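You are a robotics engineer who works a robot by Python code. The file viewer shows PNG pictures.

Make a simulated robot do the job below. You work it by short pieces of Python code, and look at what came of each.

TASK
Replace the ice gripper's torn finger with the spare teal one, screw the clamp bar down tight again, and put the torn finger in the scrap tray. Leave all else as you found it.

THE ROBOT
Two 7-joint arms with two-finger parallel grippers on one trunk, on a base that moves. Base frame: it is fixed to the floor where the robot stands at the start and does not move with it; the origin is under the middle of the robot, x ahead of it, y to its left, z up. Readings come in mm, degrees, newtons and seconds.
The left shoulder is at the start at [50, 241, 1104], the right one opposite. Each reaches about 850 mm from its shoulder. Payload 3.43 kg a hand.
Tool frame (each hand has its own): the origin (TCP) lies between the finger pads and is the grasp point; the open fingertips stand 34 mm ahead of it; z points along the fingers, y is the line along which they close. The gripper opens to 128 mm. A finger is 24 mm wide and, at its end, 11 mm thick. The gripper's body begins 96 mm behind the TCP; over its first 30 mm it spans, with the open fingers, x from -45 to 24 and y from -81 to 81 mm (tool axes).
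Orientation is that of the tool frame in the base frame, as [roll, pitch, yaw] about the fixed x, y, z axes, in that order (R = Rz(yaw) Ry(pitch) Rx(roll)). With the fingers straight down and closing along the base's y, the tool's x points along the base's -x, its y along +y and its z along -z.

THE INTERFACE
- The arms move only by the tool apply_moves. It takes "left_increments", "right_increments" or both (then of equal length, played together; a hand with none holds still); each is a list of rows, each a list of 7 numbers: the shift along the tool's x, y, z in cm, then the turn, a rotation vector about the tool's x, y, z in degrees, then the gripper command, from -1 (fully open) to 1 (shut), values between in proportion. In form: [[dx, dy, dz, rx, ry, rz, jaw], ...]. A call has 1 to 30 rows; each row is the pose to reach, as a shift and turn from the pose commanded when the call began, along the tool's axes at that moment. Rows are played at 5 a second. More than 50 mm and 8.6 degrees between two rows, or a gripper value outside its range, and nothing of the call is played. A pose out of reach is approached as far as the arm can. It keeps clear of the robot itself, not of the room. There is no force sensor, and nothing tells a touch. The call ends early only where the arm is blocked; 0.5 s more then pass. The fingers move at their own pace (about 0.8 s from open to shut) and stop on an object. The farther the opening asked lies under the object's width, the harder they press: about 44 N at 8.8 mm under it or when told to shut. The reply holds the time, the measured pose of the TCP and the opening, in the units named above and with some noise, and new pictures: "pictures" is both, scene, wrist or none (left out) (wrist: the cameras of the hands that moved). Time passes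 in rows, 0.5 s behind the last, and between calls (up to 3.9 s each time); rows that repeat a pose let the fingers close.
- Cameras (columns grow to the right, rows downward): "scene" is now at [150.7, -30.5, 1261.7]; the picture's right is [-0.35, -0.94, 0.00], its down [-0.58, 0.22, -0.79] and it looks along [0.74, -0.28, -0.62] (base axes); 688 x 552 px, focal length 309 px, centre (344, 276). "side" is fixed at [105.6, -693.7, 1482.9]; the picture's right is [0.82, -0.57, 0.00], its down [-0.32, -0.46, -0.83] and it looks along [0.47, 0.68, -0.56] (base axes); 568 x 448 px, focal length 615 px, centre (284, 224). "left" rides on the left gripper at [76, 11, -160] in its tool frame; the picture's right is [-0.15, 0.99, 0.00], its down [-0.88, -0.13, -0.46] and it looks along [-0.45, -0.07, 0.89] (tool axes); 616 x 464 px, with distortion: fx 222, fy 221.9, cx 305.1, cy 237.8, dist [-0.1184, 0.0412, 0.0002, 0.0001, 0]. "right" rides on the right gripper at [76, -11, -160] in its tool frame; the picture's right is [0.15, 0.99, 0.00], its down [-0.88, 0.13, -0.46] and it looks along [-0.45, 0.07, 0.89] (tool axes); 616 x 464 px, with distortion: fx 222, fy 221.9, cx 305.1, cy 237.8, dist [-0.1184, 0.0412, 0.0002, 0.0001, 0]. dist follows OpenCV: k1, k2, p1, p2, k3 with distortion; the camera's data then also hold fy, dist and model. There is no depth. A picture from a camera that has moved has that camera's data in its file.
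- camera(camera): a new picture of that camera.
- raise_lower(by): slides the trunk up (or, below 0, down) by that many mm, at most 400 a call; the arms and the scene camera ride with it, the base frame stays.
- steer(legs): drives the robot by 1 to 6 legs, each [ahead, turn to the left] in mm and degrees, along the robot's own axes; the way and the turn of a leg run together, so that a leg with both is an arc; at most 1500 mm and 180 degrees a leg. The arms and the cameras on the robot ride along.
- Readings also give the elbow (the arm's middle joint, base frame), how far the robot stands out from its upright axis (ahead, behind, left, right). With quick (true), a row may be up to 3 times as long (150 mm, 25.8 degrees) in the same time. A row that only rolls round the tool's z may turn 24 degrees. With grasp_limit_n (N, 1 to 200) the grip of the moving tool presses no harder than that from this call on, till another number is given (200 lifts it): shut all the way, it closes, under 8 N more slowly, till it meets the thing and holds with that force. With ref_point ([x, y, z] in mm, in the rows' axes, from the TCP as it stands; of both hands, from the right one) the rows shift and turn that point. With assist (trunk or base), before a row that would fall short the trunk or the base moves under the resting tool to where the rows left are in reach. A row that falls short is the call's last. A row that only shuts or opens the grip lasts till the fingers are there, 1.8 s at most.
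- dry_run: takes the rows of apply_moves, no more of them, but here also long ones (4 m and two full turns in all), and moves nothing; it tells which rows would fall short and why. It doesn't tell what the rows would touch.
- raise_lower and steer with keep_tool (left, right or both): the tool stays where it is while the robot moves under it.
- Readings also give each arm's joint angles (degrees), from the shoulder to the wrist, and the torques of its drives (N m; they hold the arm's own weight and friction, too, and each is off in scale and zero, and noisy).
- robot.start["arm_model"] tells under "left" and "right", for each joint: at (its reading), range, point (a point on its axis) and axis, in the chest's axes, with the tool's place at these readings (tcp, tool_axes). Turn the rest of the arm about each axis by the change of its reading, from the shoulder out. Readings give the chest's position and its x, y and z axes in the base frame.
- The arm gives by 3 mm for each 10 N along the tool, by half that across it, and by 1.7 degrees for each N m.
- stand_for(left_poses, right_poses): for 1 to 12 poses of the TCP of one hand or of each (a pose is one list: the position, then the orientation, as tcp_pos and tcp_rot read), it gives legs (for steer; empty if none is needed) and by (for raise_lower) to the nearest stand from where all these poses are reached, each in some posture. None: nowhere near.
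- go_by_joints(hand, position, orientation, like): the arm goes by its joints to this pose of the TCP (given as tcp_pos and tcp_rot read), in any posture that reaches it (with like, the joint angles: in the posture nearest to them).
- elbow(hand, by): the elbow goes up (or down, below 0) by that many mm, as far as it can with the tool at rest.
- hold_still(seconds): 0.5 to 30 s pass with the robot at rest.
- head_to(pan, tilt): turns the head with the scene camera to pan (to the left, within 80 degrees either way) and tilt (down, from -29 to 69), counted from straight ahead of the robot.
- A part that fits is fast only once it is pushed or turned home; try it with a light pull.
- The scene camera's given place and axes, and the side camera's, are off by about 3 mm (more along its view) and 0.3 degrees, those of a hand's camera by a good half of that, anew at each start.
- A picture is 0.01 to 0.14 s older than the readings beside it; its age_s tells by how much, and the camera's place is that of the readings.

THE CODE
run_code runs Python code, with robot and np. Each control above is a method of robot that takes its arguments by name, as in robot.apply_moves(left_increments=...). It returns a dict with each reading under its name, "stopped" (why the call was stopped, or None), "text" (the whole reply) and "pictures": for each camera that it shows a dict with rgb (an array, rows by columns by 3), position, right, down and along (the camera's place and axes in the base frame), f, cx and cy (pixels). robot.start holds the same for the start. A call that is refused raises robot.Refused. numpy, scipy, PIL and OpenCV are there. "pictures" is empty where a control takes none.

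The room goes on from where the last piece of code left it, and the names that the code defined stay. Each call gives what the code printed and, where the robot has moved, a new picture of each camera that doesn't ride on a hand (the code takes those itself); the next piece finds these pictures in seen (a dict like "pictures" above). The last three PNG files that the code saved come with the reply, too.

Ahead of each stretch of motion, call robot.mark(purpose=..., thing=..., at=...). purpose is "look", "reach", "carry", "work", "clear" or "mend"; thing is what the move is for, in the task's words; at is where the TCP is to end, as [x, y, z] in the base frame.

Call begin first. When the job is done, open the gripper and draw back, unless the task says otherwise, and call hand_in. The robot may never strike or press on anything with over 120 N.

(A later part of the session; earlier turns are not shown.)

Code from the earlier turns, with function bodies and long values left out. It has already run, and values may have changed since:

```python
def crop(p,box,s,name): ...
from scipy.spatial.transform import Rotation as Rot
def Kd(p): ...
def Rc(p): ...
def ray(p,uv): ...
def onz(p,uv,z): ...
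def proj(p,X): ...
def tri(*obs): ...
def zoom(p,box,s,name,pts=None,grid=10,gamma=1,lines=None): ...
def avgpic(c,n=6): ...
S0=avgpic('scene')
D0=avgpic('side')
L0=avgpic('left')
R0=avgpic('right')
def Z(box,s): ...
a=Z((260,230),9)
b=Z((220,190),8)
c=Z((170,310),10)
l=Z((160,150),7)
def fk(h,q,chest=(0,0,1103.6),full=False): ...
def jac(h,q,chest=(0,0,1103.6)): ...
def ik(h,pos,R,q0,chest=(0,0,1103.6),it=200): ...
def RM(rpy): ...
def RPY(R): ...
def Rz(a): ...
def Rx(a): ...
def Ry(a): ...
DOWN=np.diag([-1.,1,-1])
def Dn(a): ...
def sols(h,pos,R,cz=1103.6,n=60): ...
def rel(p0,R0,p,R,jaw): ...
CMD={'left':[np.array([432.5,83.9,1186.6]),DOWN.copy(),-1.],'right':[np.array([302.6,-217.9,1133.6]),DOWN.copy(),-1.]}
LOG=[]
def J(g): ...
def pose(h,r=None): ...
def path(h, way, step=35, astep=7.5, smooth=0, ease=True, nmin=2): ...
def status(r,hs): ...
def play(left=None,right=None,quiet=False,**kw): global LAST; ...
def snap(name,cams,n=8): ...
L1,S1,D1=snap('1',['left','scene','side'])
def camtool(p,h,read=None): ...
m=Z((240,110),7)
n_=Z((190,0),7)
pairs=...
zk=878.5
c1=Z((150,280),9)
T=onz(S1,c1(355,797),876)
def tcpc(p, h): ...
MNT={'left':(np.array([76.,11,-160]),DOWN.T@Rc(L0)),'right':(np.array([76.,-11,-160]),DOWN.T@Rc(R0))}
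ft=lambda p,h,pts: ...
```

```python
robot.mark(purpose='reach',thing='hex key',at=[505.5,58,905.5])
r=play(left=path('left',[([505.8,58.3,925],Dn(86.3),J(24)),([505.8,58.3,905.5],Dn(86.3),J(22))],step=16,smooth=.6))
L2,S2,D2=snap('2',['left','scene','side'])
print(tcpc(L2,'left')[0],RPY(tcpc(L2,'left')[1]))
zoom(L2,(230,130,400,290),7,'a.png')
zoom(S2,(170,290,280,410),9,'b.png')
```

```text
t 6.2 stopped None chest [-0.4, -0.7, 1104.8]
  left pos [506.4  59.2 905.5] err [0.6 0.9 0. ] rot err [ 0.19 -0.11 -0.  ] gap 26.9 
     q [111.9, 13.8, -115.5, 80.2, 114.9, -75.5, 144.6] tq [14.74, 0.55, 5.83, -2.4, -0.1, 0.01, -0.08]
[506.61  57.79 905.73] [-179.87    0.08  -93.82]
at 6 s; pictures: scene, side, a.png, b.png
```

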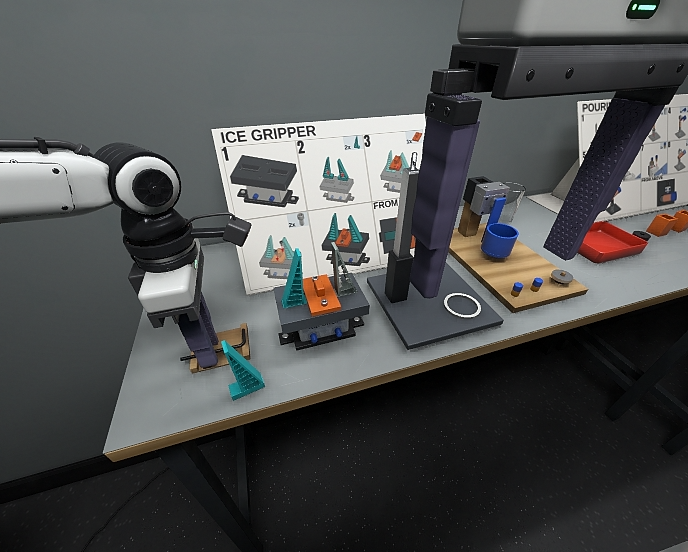

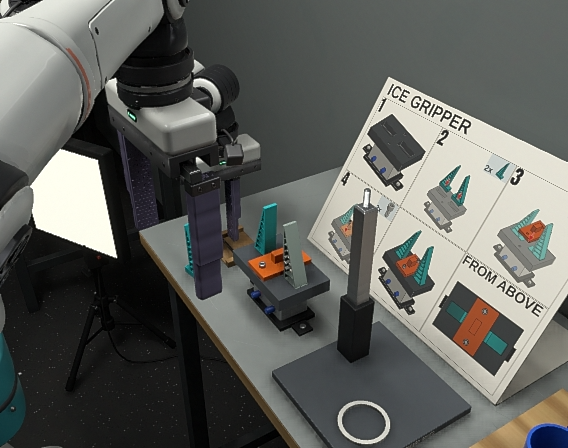

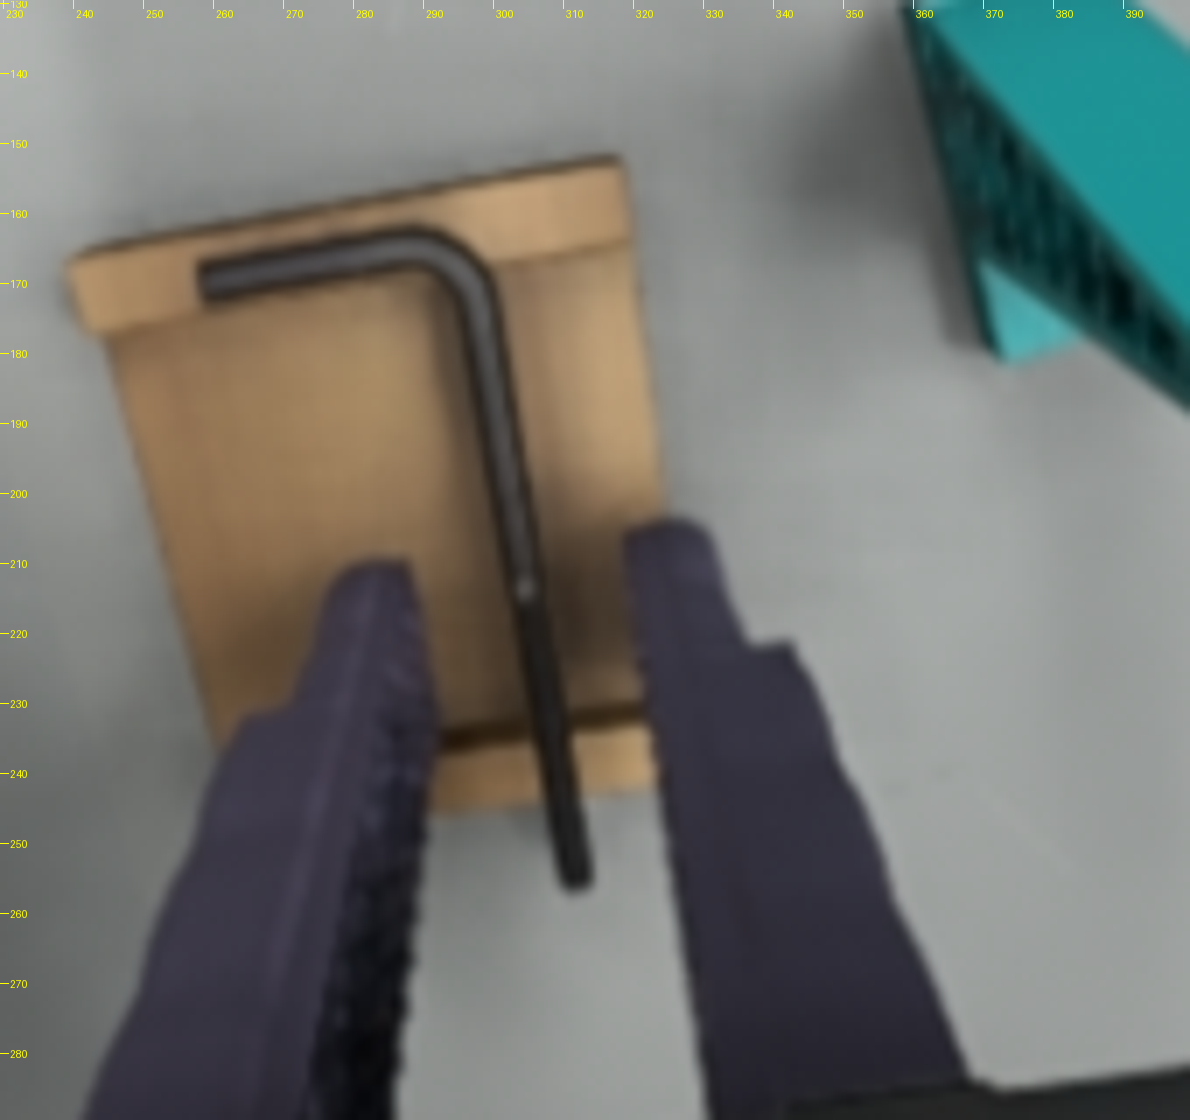

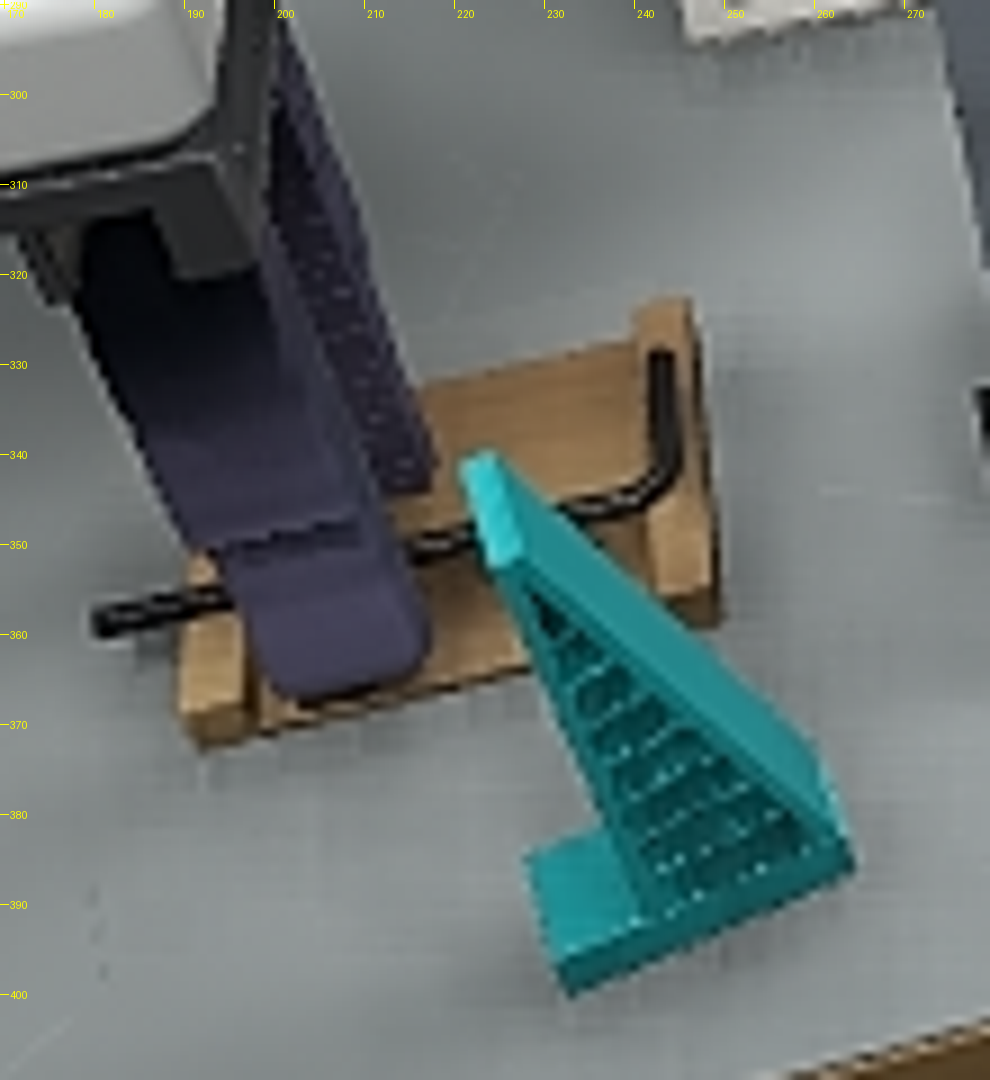

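```python
robot.mark(purpose='reach',thing='hex key',at=[505.8,58.3,905.5])
r=play(left=[(CMD['left'][0],CMD['left'][1],1.)])
L3,S3,D3=snap('3',['left','scene','side'])
print(tcpc(L3,'left')[0],RPY(tcpc(L3,'left')[1]))
zoom(L3,(230,130,400,290),6,'a.png')
print('lamp',tri((L0,(452,148)),(R0,(1108-616,233))),tri((L0,(518,157)),(R0,(1180-616,270))),tri((L0,(516,121)),(R0,(1180-616,211))))
print([tri((L0,u),(D0,v)) for u in [(452,148),(518,157),(516,121)] for v in [(95,156),(113,255)]])
```

```text
t 6.8 stopped None chest [-0.4, -0.7, 1104.8]
  left pos [506.4  59.3 905.5] err [0.6 1.  0. ] rot err [ 0.19 -0.11 -0.  ] gap 4.3 
     q [111.9, 13.8, -115.5, 80.2, 114.9, -75.5, 144.6] tq [14.78, 0.62, 6.0, -1.8, -0.08, 0.1, -0.08]
[506.61  57.87 905.72] [-179.87    0.07  -93.82]
lamp (array([499.73, 652.15, 467.26]), [0.44, 0.44]) (array([497.02, 664.95, 750.59]), [2.43, 2.43]) (array([391.63, 880.55, 482.59]), [39.08, 39.08])
[(array([415.5 , 360.38, 932.21]), [9.3, 9.3]), (array([488.98, 639.05, 491.56]), [6.76, 6.76]), (array([484.25, 620.72, 797.34]), [4.12, 4.12]), (array([ 727.86, 1543.95, -175.37]), [9.35, 9.35]), (array([420.27, 504.44, 872.05]), [26.97, 26.97]), (array([500.2 , 952.23, 320.25]), [77.2, 77.2])]
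at 7 s; pictures: scene, side, a.png
```

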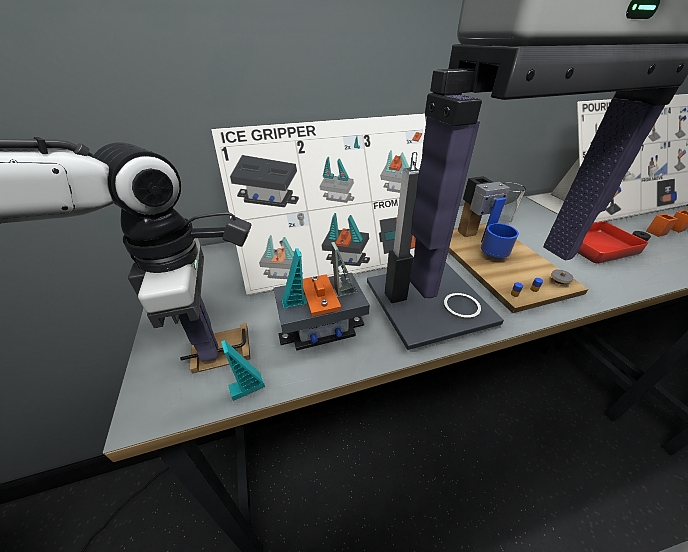

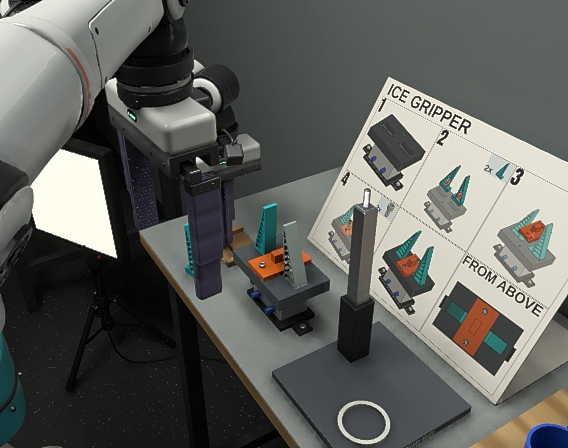

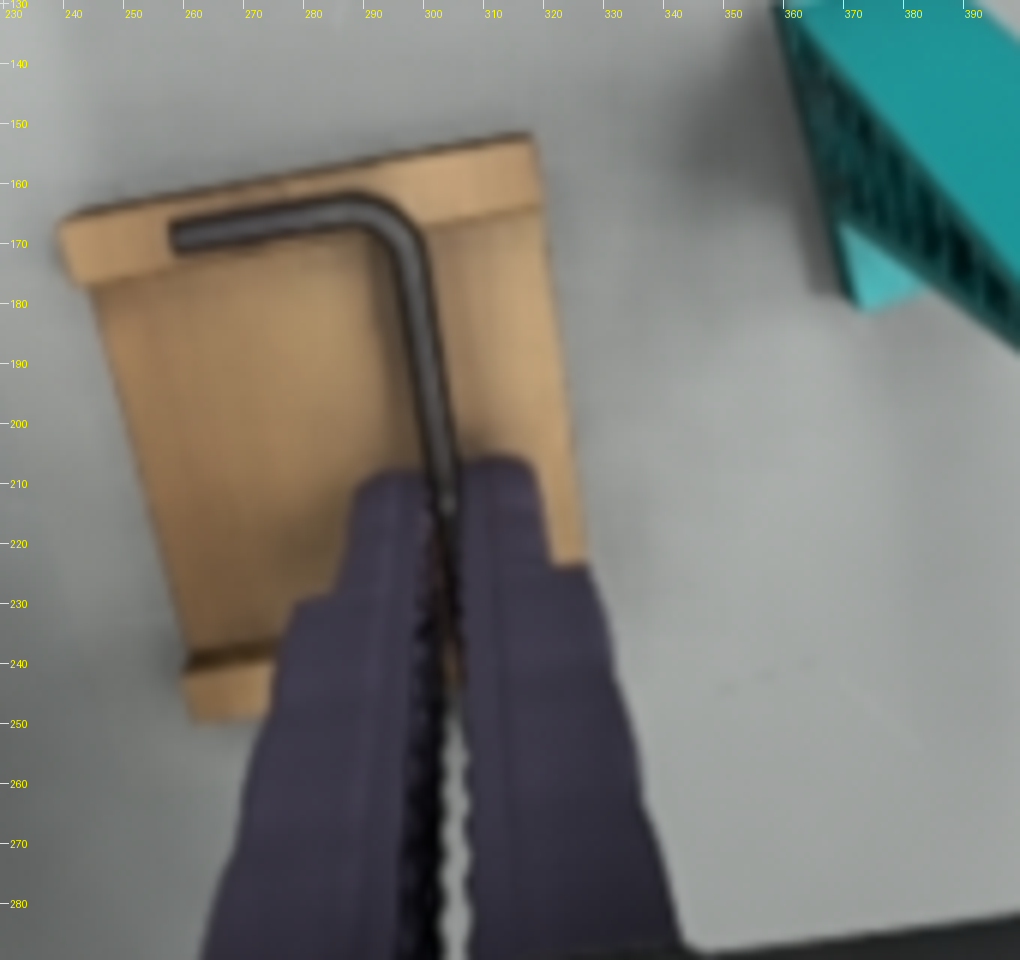

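```python
KEYPICK=[x.copy() if hasattr(x,'copy') else x for x in CMD['left']]
RH=Rx(-90)@Dn(90); HOL=np.array([395,-23,1020.])
robot.mark(purpose='carry',thing='hex key',at=HOL.tolist())
pl=path('left',[([505.8,58.3,965],Dn(86.3),1),([462,42,1042],Rx(-45)@Dn(88),1),(HOL,RH,1)],step=30,smooth=1)
pr=[(CMD['right'][0],CMD['right'][1],J(26))]
r=play(left=pl,right=pr)
L4,S4,D4=snap('4',['left','scene','side'])
print(tcpc(L4,'left')[0],Rot.from_matrix(tcpc(L4,'left')[1]@RH.T).as_rotvec(degrees=True))
zoom(L4,(0,0,616,464),2,'a.png',grid=50)
```

```text
t 10.4 stopped None chest [0.3, 0.9, 1104.6]
  left pos [ 396.5  -22.9 1019.3] err [ 1.5  0.1 -0.7] rot err [-0.16 -0.25  0.2 ] gap 4.3 
     q [55.2, 49.0, -64.7, 115.8, 146.6, -30.2, 104.2] tq [10.59, 0.82, 6.58, 2.35, 0.58, 0.35, -0.09]
  right pos [ 303.2 -218.1 1133.3] err [ 0.6 -0.2 -0.3] rot err [0.1 0.  0. ] gap 25.9 
     q [-7.3, 139.0, 44.2, 113.7, -33.7, 91.8, -131.7] tq [5.63, 3.79, 3.54, -4.78, 0.01, 0.1, 0.0]
[ 396.08  -22.9  1019.76] [-0.25 -0.26  0.16]
at 10 s; pictures: scene, side, a.png
```

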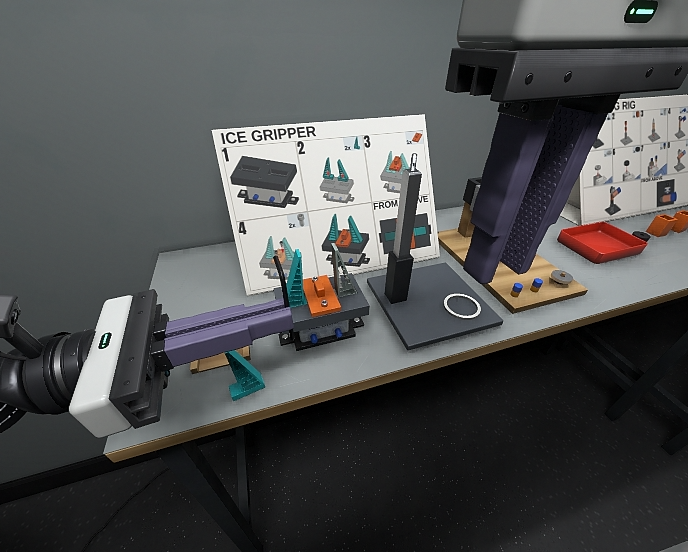

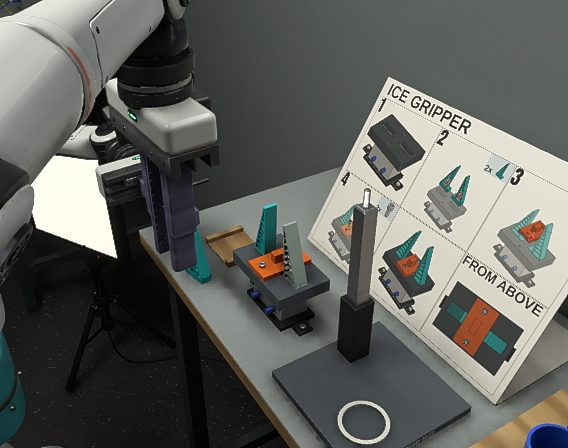

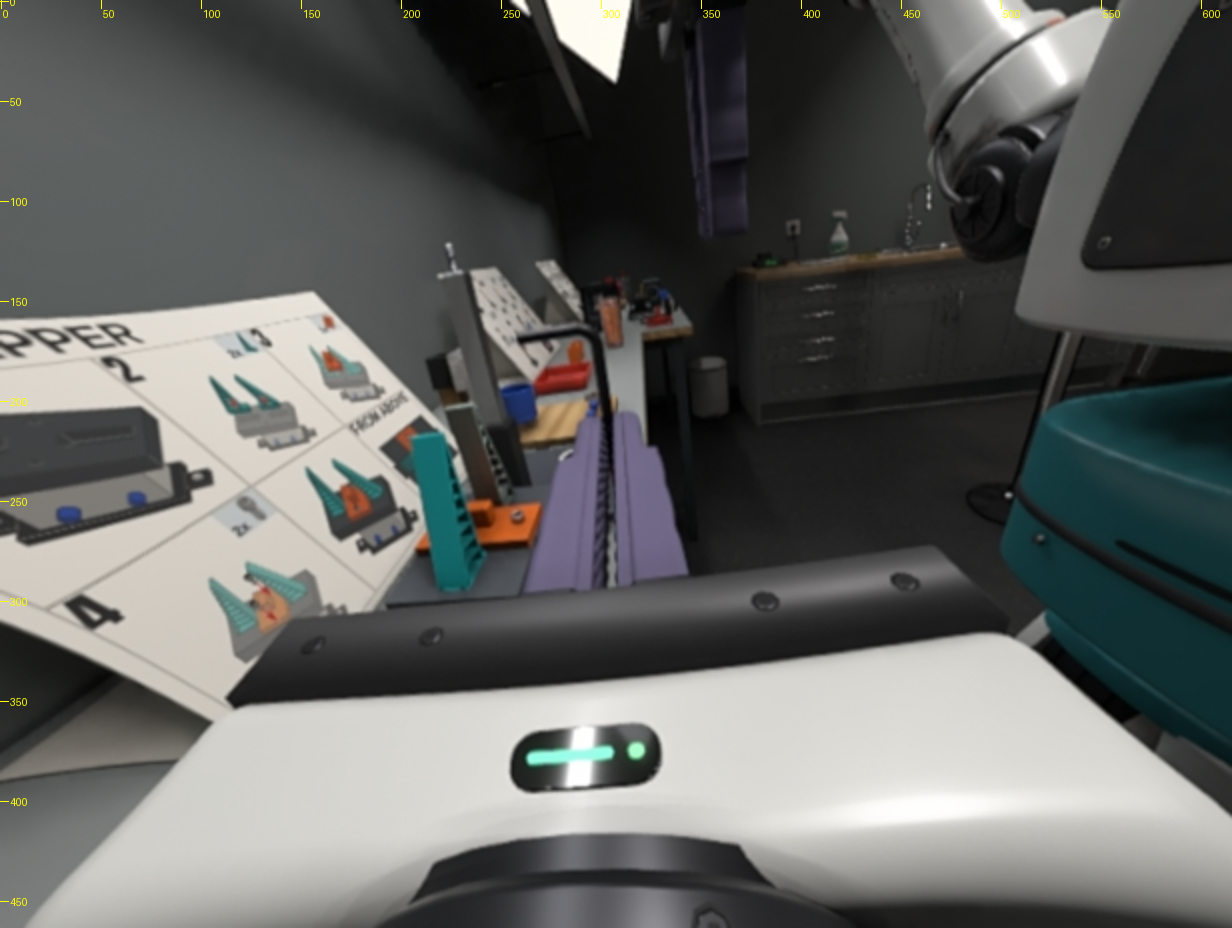

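```python
robot.mark(purpose='reach',thing='hex key',at=[402,-50,1135])
r=robot.go_by_joints(hand='right',position=[402,-50,1135],orientation=[180,0,180],like=[137,16,-106,85,-46,95,-116]);LAST=r;LOG.append(r)
CMD['right']=[np.array([402,-50,1135.]),DOWN.copy(),CMD['right'][2]]
print(r['text'])
L5,R5,S5,D5=snap('5',['left','right','scene','side'])
print(tcpc(R5,'right')[0],RPY(tcpc(R5,'right')[1]),tcpc(L5,'left')[0])
zoom(L5,(190,60,380,300),5,'a.png')
zoom(R5,(200,130,420,300),5,'b.png')
zoom(S5,(240,150,380,350),6,'c.png')
```

```text
Traceback (most recent call last):
  File "code16", line 3, in <module>
    r=robot.go_by_joints(hand='right',position=[402,-50,1135],orientation=[180,0,180],like=[137,16,-106,85,-46,95,-116]);LAST=r;LOG.append(r)
Refused: it found no way there; nothing moved
at 10 s; pictures: scene, side
```

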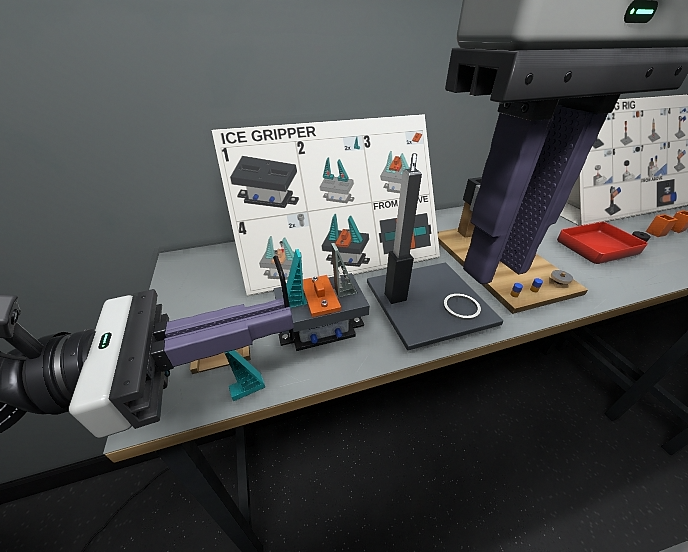

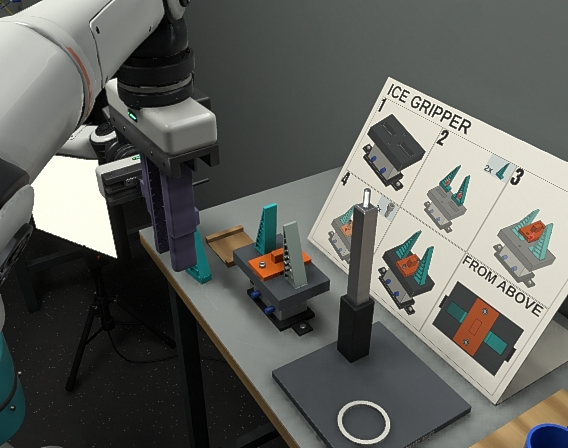

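```python
qR=np.array(LAST['right_joint angles'])
for tgt in ([402,-100,1130],[395,-140,1130],[380,-180,1130]):
    q1,e=ik('right',np.array(tgt,float),DOWN,[140,20,-110,88,-45,92,-118])
    P_=np.array([fk('right',qR+(q1-qR)*t)[0] for t in np.linspace(0,1,21)])
    print(tgt,q1.round(),e,P_.min(0),P_.max(0))
    robot.mark(purpose='reach',thing='hex key',at=tgt)
    try:
        r=robot.go_by_joints(hand='right',position=tgt,orientation=[180,0,180],like=[float(x) for x in q1]);LAST=r;LOG.append(r)
        CMD['right']=[np.array(tgt,float),DOWN.copy(),CMD['right'][2]];print(r['text']);break
    except robot.Refused as ex: print('refused',ex)
```

```text
[402, -100, 1130] [ 141.   24. -110.   90.  -44.   95. -121.] 0.002118862869803927 [ 302.64 -343.19 1123.37] [ 402.    -94.92 1161.68]
refused it found no way there; nothing moved
[395, -140, 1130] [ 143.   31. -111.   94.  -46.   96. -123.] 0.00011785893842731128 [ 302.64 -344.61 1119.53] [ 395.   -133.1  1159.88]
refused it found no way there; nothing moved
[380, -180, 1130] [ 145.   38. -112.   99.  -47.   98. -124.] 0.001249167660429248 [ 302.64 -346.48 1114.24] [ 380.   -170.25 1158.28]
refused it found no way there; nothing moved
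at 10 s; pictures: scene, side
```

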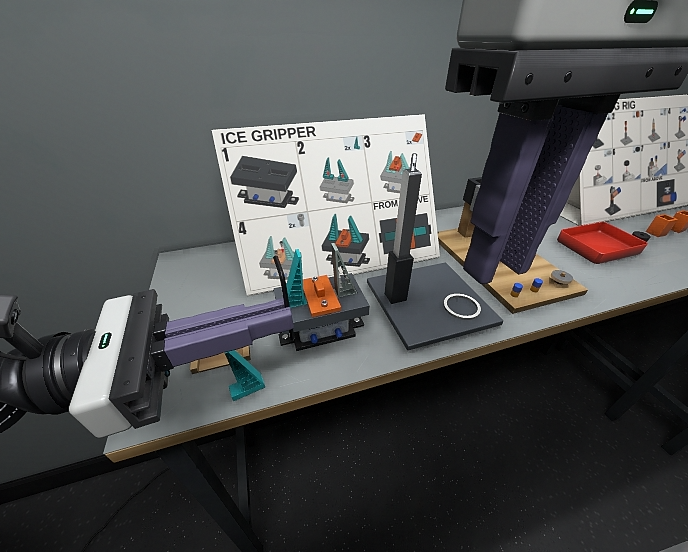

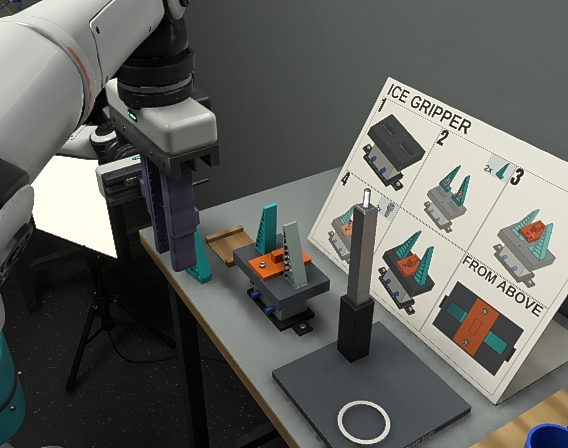

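```python
def dry(h,way):
    return robot.dry_run(**{h+'_increments':[[float(v) for v in rel(CMD[h][0],CMD[h][1],p,R,0)] for p,R in way]})['text']
for t in ([402,-50,1135],[402,-50,1075],[350,-100,1135],[470,-120,1047],[528,-123,1047]):
    print(t,dry('right',[(t,DOWN)]))
r=robot.stand_for(right_poses=[[402,-50,1135,180,0,180],[402,-50,1075,180,0,180],[470,-120,1047,180,0,180],[528,-123,1047,180,0,180]])
print(r)
```

```text
[402, -50, 1135] right hand would fall short: row 1 (row 1: joint 2 at its end (1 is at the shoulder); short by 91.0 mm and 0.0 degrees; another posture of the arm reaches the last pose; with assist the robot looks for a place from which the rows are in reach)
[402, -50, 1075] right hand would fall short: row 1 (row 1: joint 2 at its end (1 is at the shoulder); short by 81.0 mm and 1.0 degrees; another posture of the arm reaches the last pose; with assist the robot looks for a place from which the rows are in reach)
[350, -100, 1135] right hand would fall short: row 1 (row 1: joint 2 at its end (1 is at the shoulder); short by 24.0 mm and 0.0 degrees; another posture of the arm reaches the last pose; with assist the robot looks for a place from which the rows are in reach)
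[470, -120, 1047] right hand would fall short: row 1 (row 1: joint 2 at its end (1 is at the shoulder); short by 42.0 mm and 1.0 degrees; another posture of the arm reaches the last pose; with assist the robot looks for a place from which the rows are in reach)
[528, -123, 1047] right hand would fall short: row 1 (row 1: joint 2 at its end (1 is at the shoulder); short by 86.0 mm and 0.0 degrees; another posture of the arm reaches the last pose; with assist the robot looks for a place from which the rows are in reach)
{'stopped': None, 'text': 'legs: [[75.0, 0.0]]\nby: 0.0', 'legs': [[75.0, 0.0]], 'by': 0.0, 'pictures': {}}
at 10 s; pictures: scene, side
```

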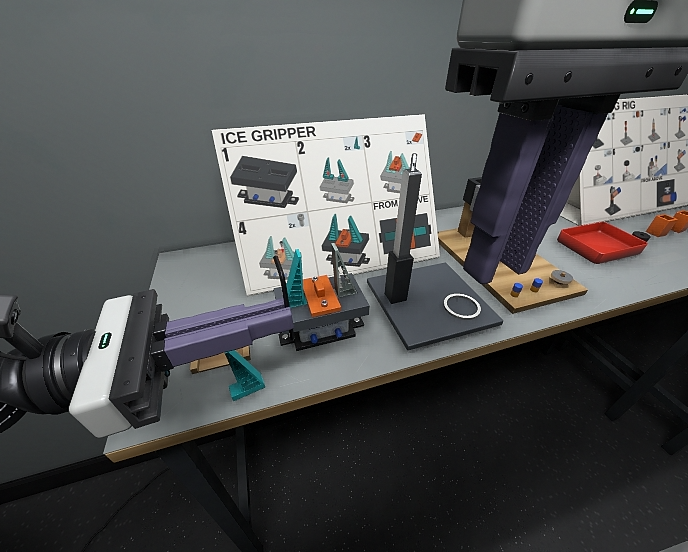

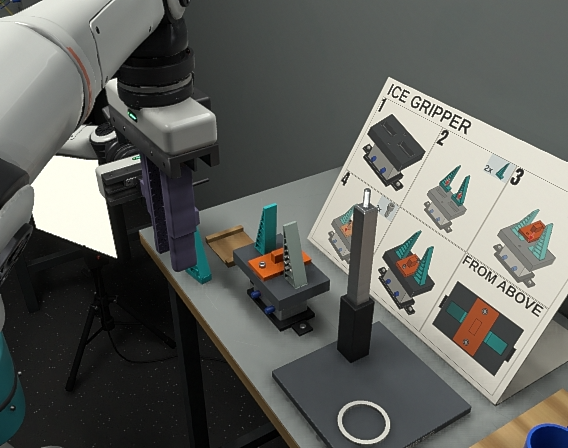

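```python
done=False
for tgt,like in (([402,-50,1135],None),([402,-80,1130],None),([350,-100,1135],None),([330,-150,1130],[157,34,-120,107,-36,91,-121])):
    robot.mark(purpose='reach',thing='hex key',at=tgt)
    try:
        kw={} if like is None else {'like':like}
        r=robot.go_by_joints(hand='right',position=tgt,orientation=[180,0,180],**kw);LAST=r;LOG.append(r)
        CMD['right']=[np.array(tgt,float),DOWN.copy(),CMD['right'][2]];print(tgt,r['text']);done=True;break
    except robot.Refused as ex: print(tgt,'refused',ex)
```

```text
[402, -50, 1135] refused it found no way there; nothing moved
[402, -80, 1130] refused it found no way there; nothing moved
[350, -100, 1135] refused it found no way there; nothing moved
[330, -150, 1130] refused it found no way there; nothing moved
at 10 s; pictures: scene, side
```

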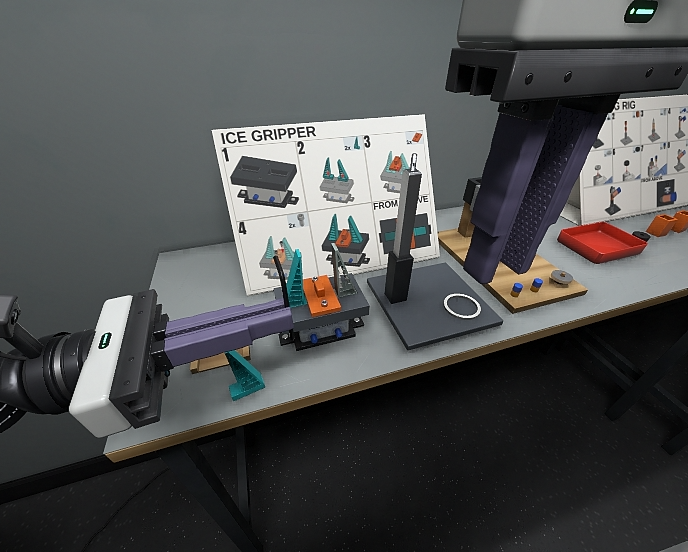

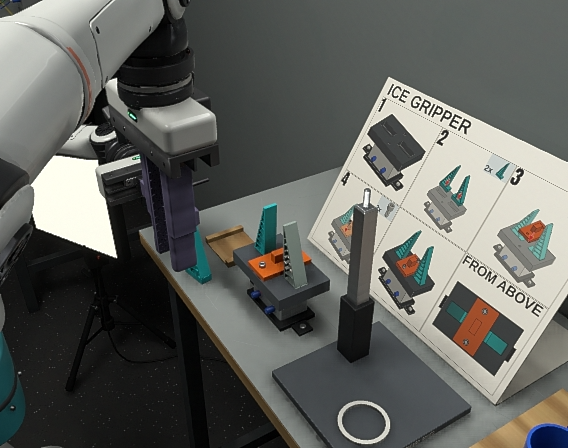

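```python
print(LAST['right_joint angles'])
q1,e=ik('right',np.array([402,-50,1135.]),DOWN,[137,16,-106,85,-46,95,-116])
way=[fk('right',qR+(q1-qR)*t) for t in np.linspace(0,1,21)[1:]]
way[-1]=(np.array([402,-50,1135.]),DOWN)
print(dry('right',way))
for mid,tilt in (([380,-250,1130],50),([380,-200,1100],60),([400,-150,1130],70),([400,-100,1130],45),([380,-150,1060],60),([350,-200,1050],80)):
    print(mid,tilt,dry('right',[(mid,Rx(tilt)@DOWN),([402,-50,1135],Rx(20)@DOWN),([402,-50,1135],DOWN)]))
```

```text
[-7.3, 139.0, 44.2, 113.7, -33.7, 91.8, -131.7]
every row is in reach
[380, -250, 1130] 50 right hand would fall short: row 2, 3 (row 2: joint 2 at its end (1 is at the shoulder); short by 6.0 mm and 1.0 degrees; another posture of the arm reaches the last pose; with assist the robot looks for a place from which the rows are in reach)
[380, -200, 1100] 60 right hand would fall short: row 2, 3 (row 2: joint 2 at its end (1 is at the shoulder); short by 5.0 mm and 1.0 degrees; another posture of the arm reaches the last pose; with assist the robot looks for a place from which the rows are in reach)
[400, -150, 1130] 70 right hand would fall short: row 2, 3 (row 2: joint 2 at its end (1 is at the shoulder); short by 5.0 mm and 2.0 degrees; another posture of the arm reaches the last pose; with assist the robot looks for a place from which the rows are in reach)
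[400, -100, 1130] 45 right hand would fall short: row 2, 3 (row 2: joint 2 at its end (1 is at the shoulder); short by 4.0 mm and 2.0 degrees; another posture of the arm reaches the last pose; with assist the robot looks for a place from which the rows are in reach)
[380, -150, 1060] 60 right hand would fall short: row 2, 3 (row 2: joint 2 at its end (1 is at the shoulder); short by 5.0 mm and 2.0 degrees; another posture of the arm reaches the last pose; with assist the robot looks for a place from which the rows are in reach)
[350, -200, 1050] 80 every row is in reach
at 10 s; pictures: scene, side
```

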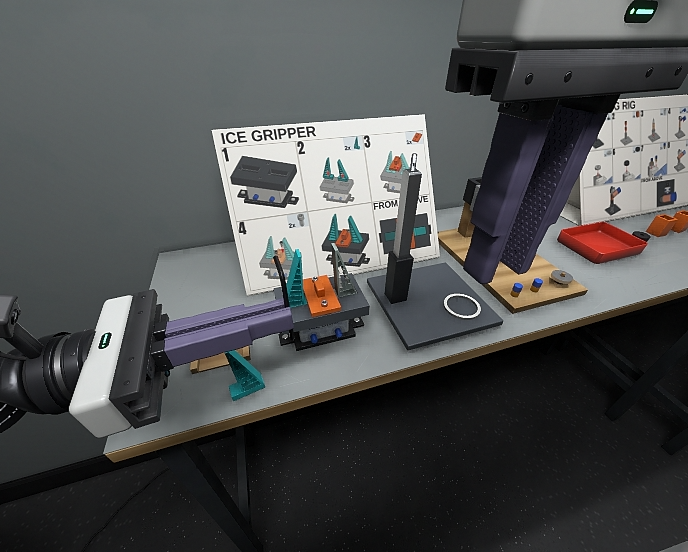

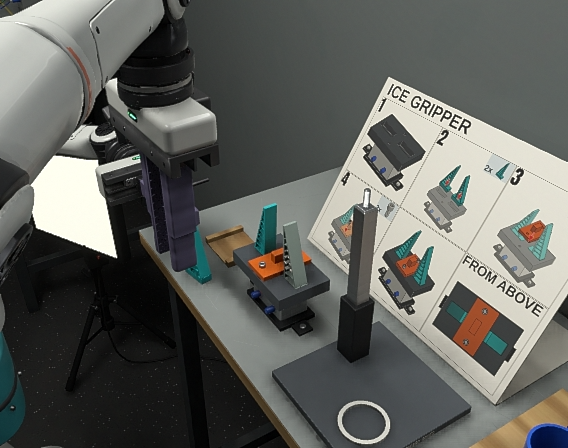

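```python
print('pole base',onz(L4,(497,252),0))
R4,=snap('4',['right'])
E=np.array([fk('right',qR+(q1-qR)*t,full=True)[2][3] for t in np.linspace(0,1,21)])
zoom(R4,(0,0,616,464),2,'a.png',grid=50,gamma=.5,pts=proj(R4,E[3:14]))
zoom(L4,(280,0,616,330),3.5,'b.png',grid=50,gamma=.5,pts=proj(L4,E))
zoom(L4,(250,120,370,220),9,'c.png',gamma=.6)
```

```text
pole base [-1038.21 -1319.34     0.  ]
at 10 s; pictures: a.png, b.png, c.png
```

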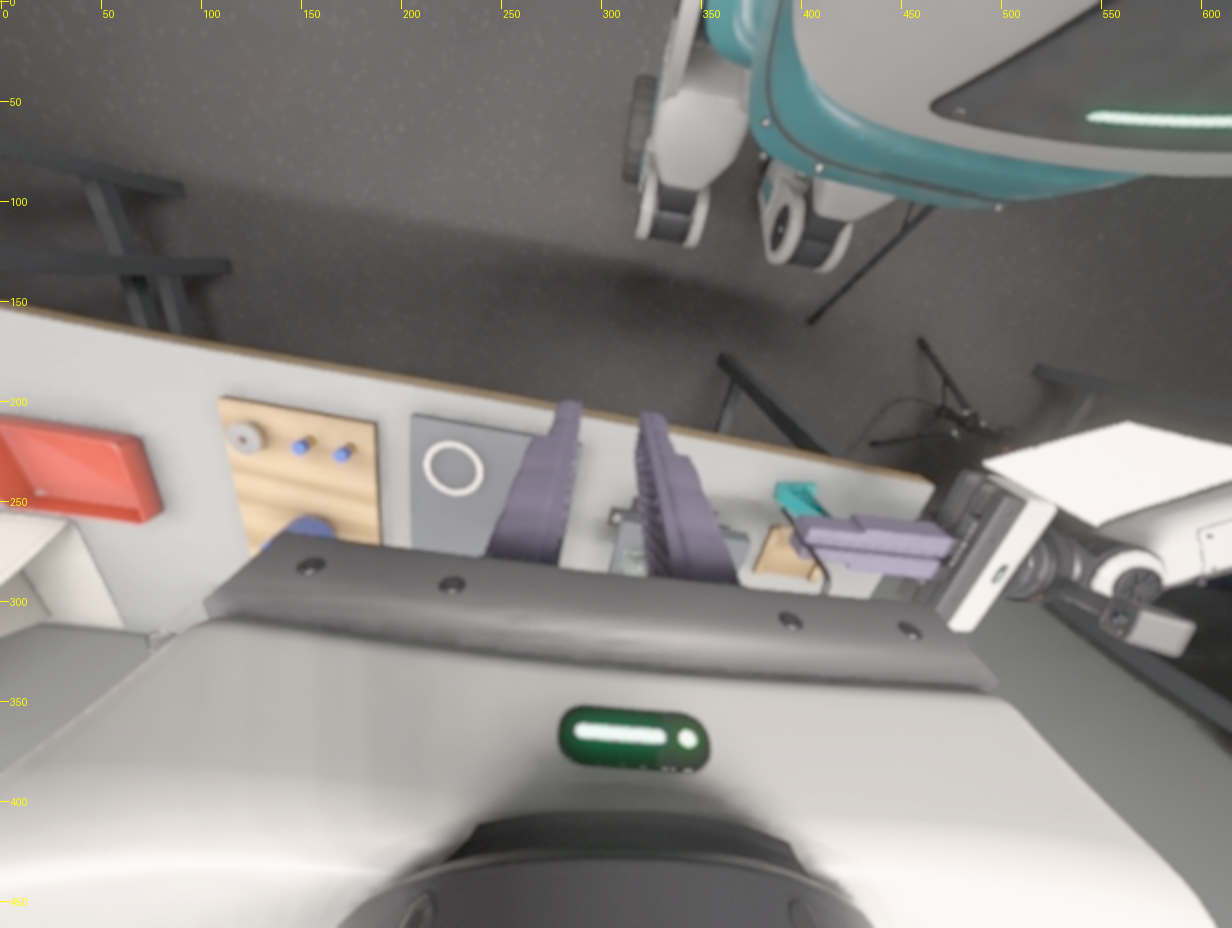

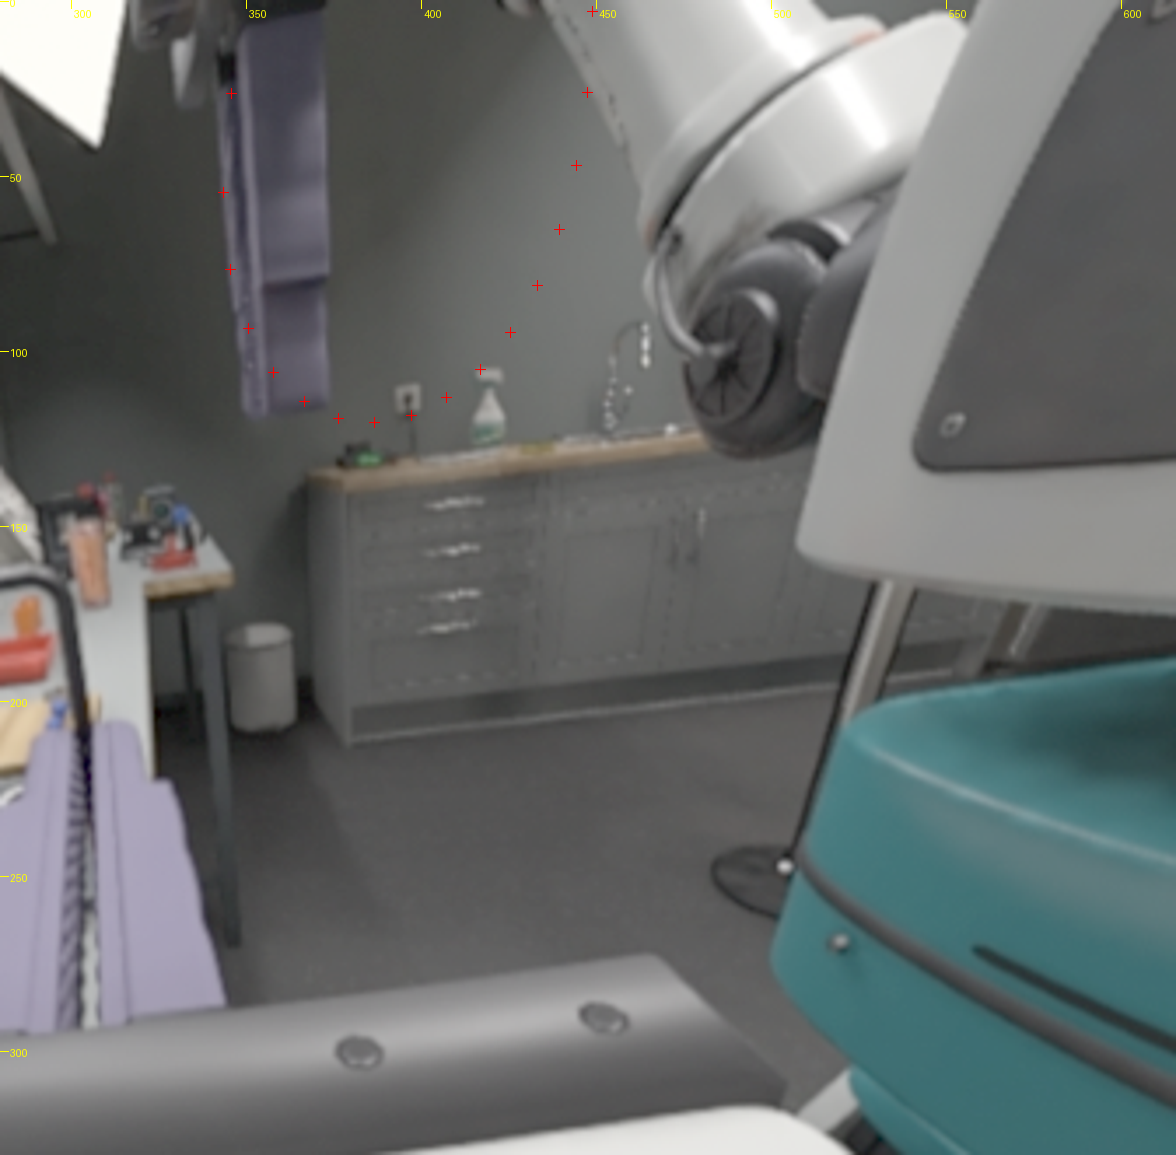

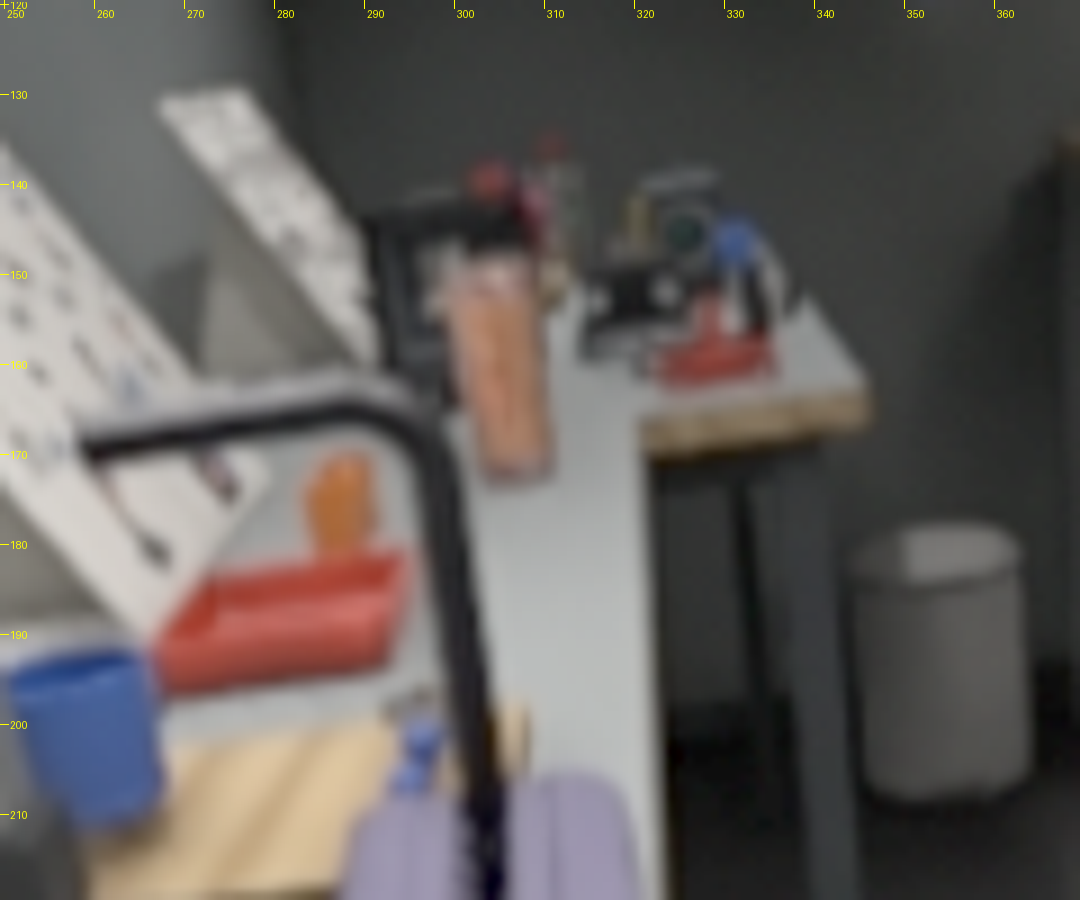

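```python
def handpts(p,R,gap=128):
    pts=[(x,y,z) for x in (-45,24) for y in (-81,0,81) for z in (-96,-126,-160)]+[(x,s*(gap/2+11),z) for x in (-12,12) for s in (-1,1) for z in (34,0,-50)]+[(100,0,-160),(76,0,-140),(76,0,-190)]
    return p+np.array(pts,float)@R.T
def dpost(X):
    X=np.atleast_2d(X);z=np.clip(X[:,2],876,1136);return np.linalg.norm(X-np.c_[np.full(len(X),514),np.full(len(X),-269),z],axis=1).min()
ts=np.linspace(0,1,25)[1:]; ts=0.5*ts+0.5*(ts*ts*(3-2*ts))
way=[fk('right',qR+(q1-qR)*t) for t in ts];way[-1]=(np.array([402,-50,1135.]),DOWN)
print('post',min(dpost(handpts(p,R,26)) for p,R in way),'min z',min(handpts(p,R,26)[:,2].min() for p,R in way))
W=[CMD['right'][:2]]+way
print(max(np.linalg.norm(u[0]-v[0]) for u,v in zip(W,W[1:])),max(np.degrees(Rot.from_matrix(u[1].T@v[1]).magnitude()) for u,v in zip(W,W[1:])))
t_=dry('right',way);print(t_)
if t_.startswith('every'):
    robot.mark(purpose='reach',thing='hex key',at=[402,-50,1135])
    r=play(right=[(p,R,J(26)) for p,R in way]);print(r['text'])
    L5,R5,S5,D5=snap('5',['left','right','scene','side'])
    print(tcpc(R5,'right')[0],RPY(tcpc(R5,'right')[1]),tcpc(L5,'left')[0])
    zoom(L5,(190,60,380,300),5,'a.png',gamma=.7)
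    zoom(R5,(200,130,420,300),5,'b.png')
    zoom(S5,(240,150,380,350),6,'c.png')
```

```text
post 59.68202453225202 min z 1091.6337543868992
35.84829589649307 6.9890197264217635
every row is in reach
t 16.0 stopped None chest [-0.5, -0.8, 1104.0]
  right pos [ 400.7  -48.9 1135.8] err [-1.3  1.1  0.8] rot err [-0.2 -0.1  0.1] gap 25.9 
     q [126.3, 17.4, -88.7, 83.5, -56.1, 105.1, -109.2] tq [11.48, 1.3, 5.51, -2.8, -0.1, -0.05, -0.02]
time_s: 16.0
left_tcp_pos: [396.4, -23.1, 1018.8]
left_tcp_rot: [-78.6, -89.8, 168.7]
left_finger_gap: 4.3
left_joint angles: [55.3, 49.0, -64.8, 115.8, 146.5, -30.3, 104.4]
left_joint torques: [11.29, 1.26, 6.52, 2.92, 0.43, 0.46, 0.02]
left_elbow: [233.4, 463.9, 988.5]
right_tcp_pos: [400.7, -48.9, 1135.8]
right_tcp_rot: [-179.8, 0.1, -179.9]
right_finger_gap: 25.9
right_joint angles: [126.3, 17.4, -88.7, 83.5, -56.1, 105.1, -109.2]
right_joint torques: [11.48, 1.3, 5.51, -2.8, -0.1, -0.05, -0.02]
right_elbow: [291.3, -314.3, 1285.0]
right joints allow a turn about the tool's z of: [310.0, -60.0]
trunk travel left (down, up): [-275.0, 126.0]
robot x, y, heading: [2.1, 4.8, 0.0]
stands out: [462.0, 280.0, 531.0, 374.0]
chest position: [-0.5, -0.8, 1104.0]
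chest axes: [[1.0, 0.0, -0.0001], [0.0, 1.0, 0.0001], [0.0001, -0.0001, 1.0]]
head pan, tilt: [-20.8, 38.0]
[ 402.45  -50.32 1136.48] [-179.88    0.07 -179.68] [ 397.6   -24.46 1020.15]
at 16 s; pictures: scene, side, a.png, b.png, c.png
```

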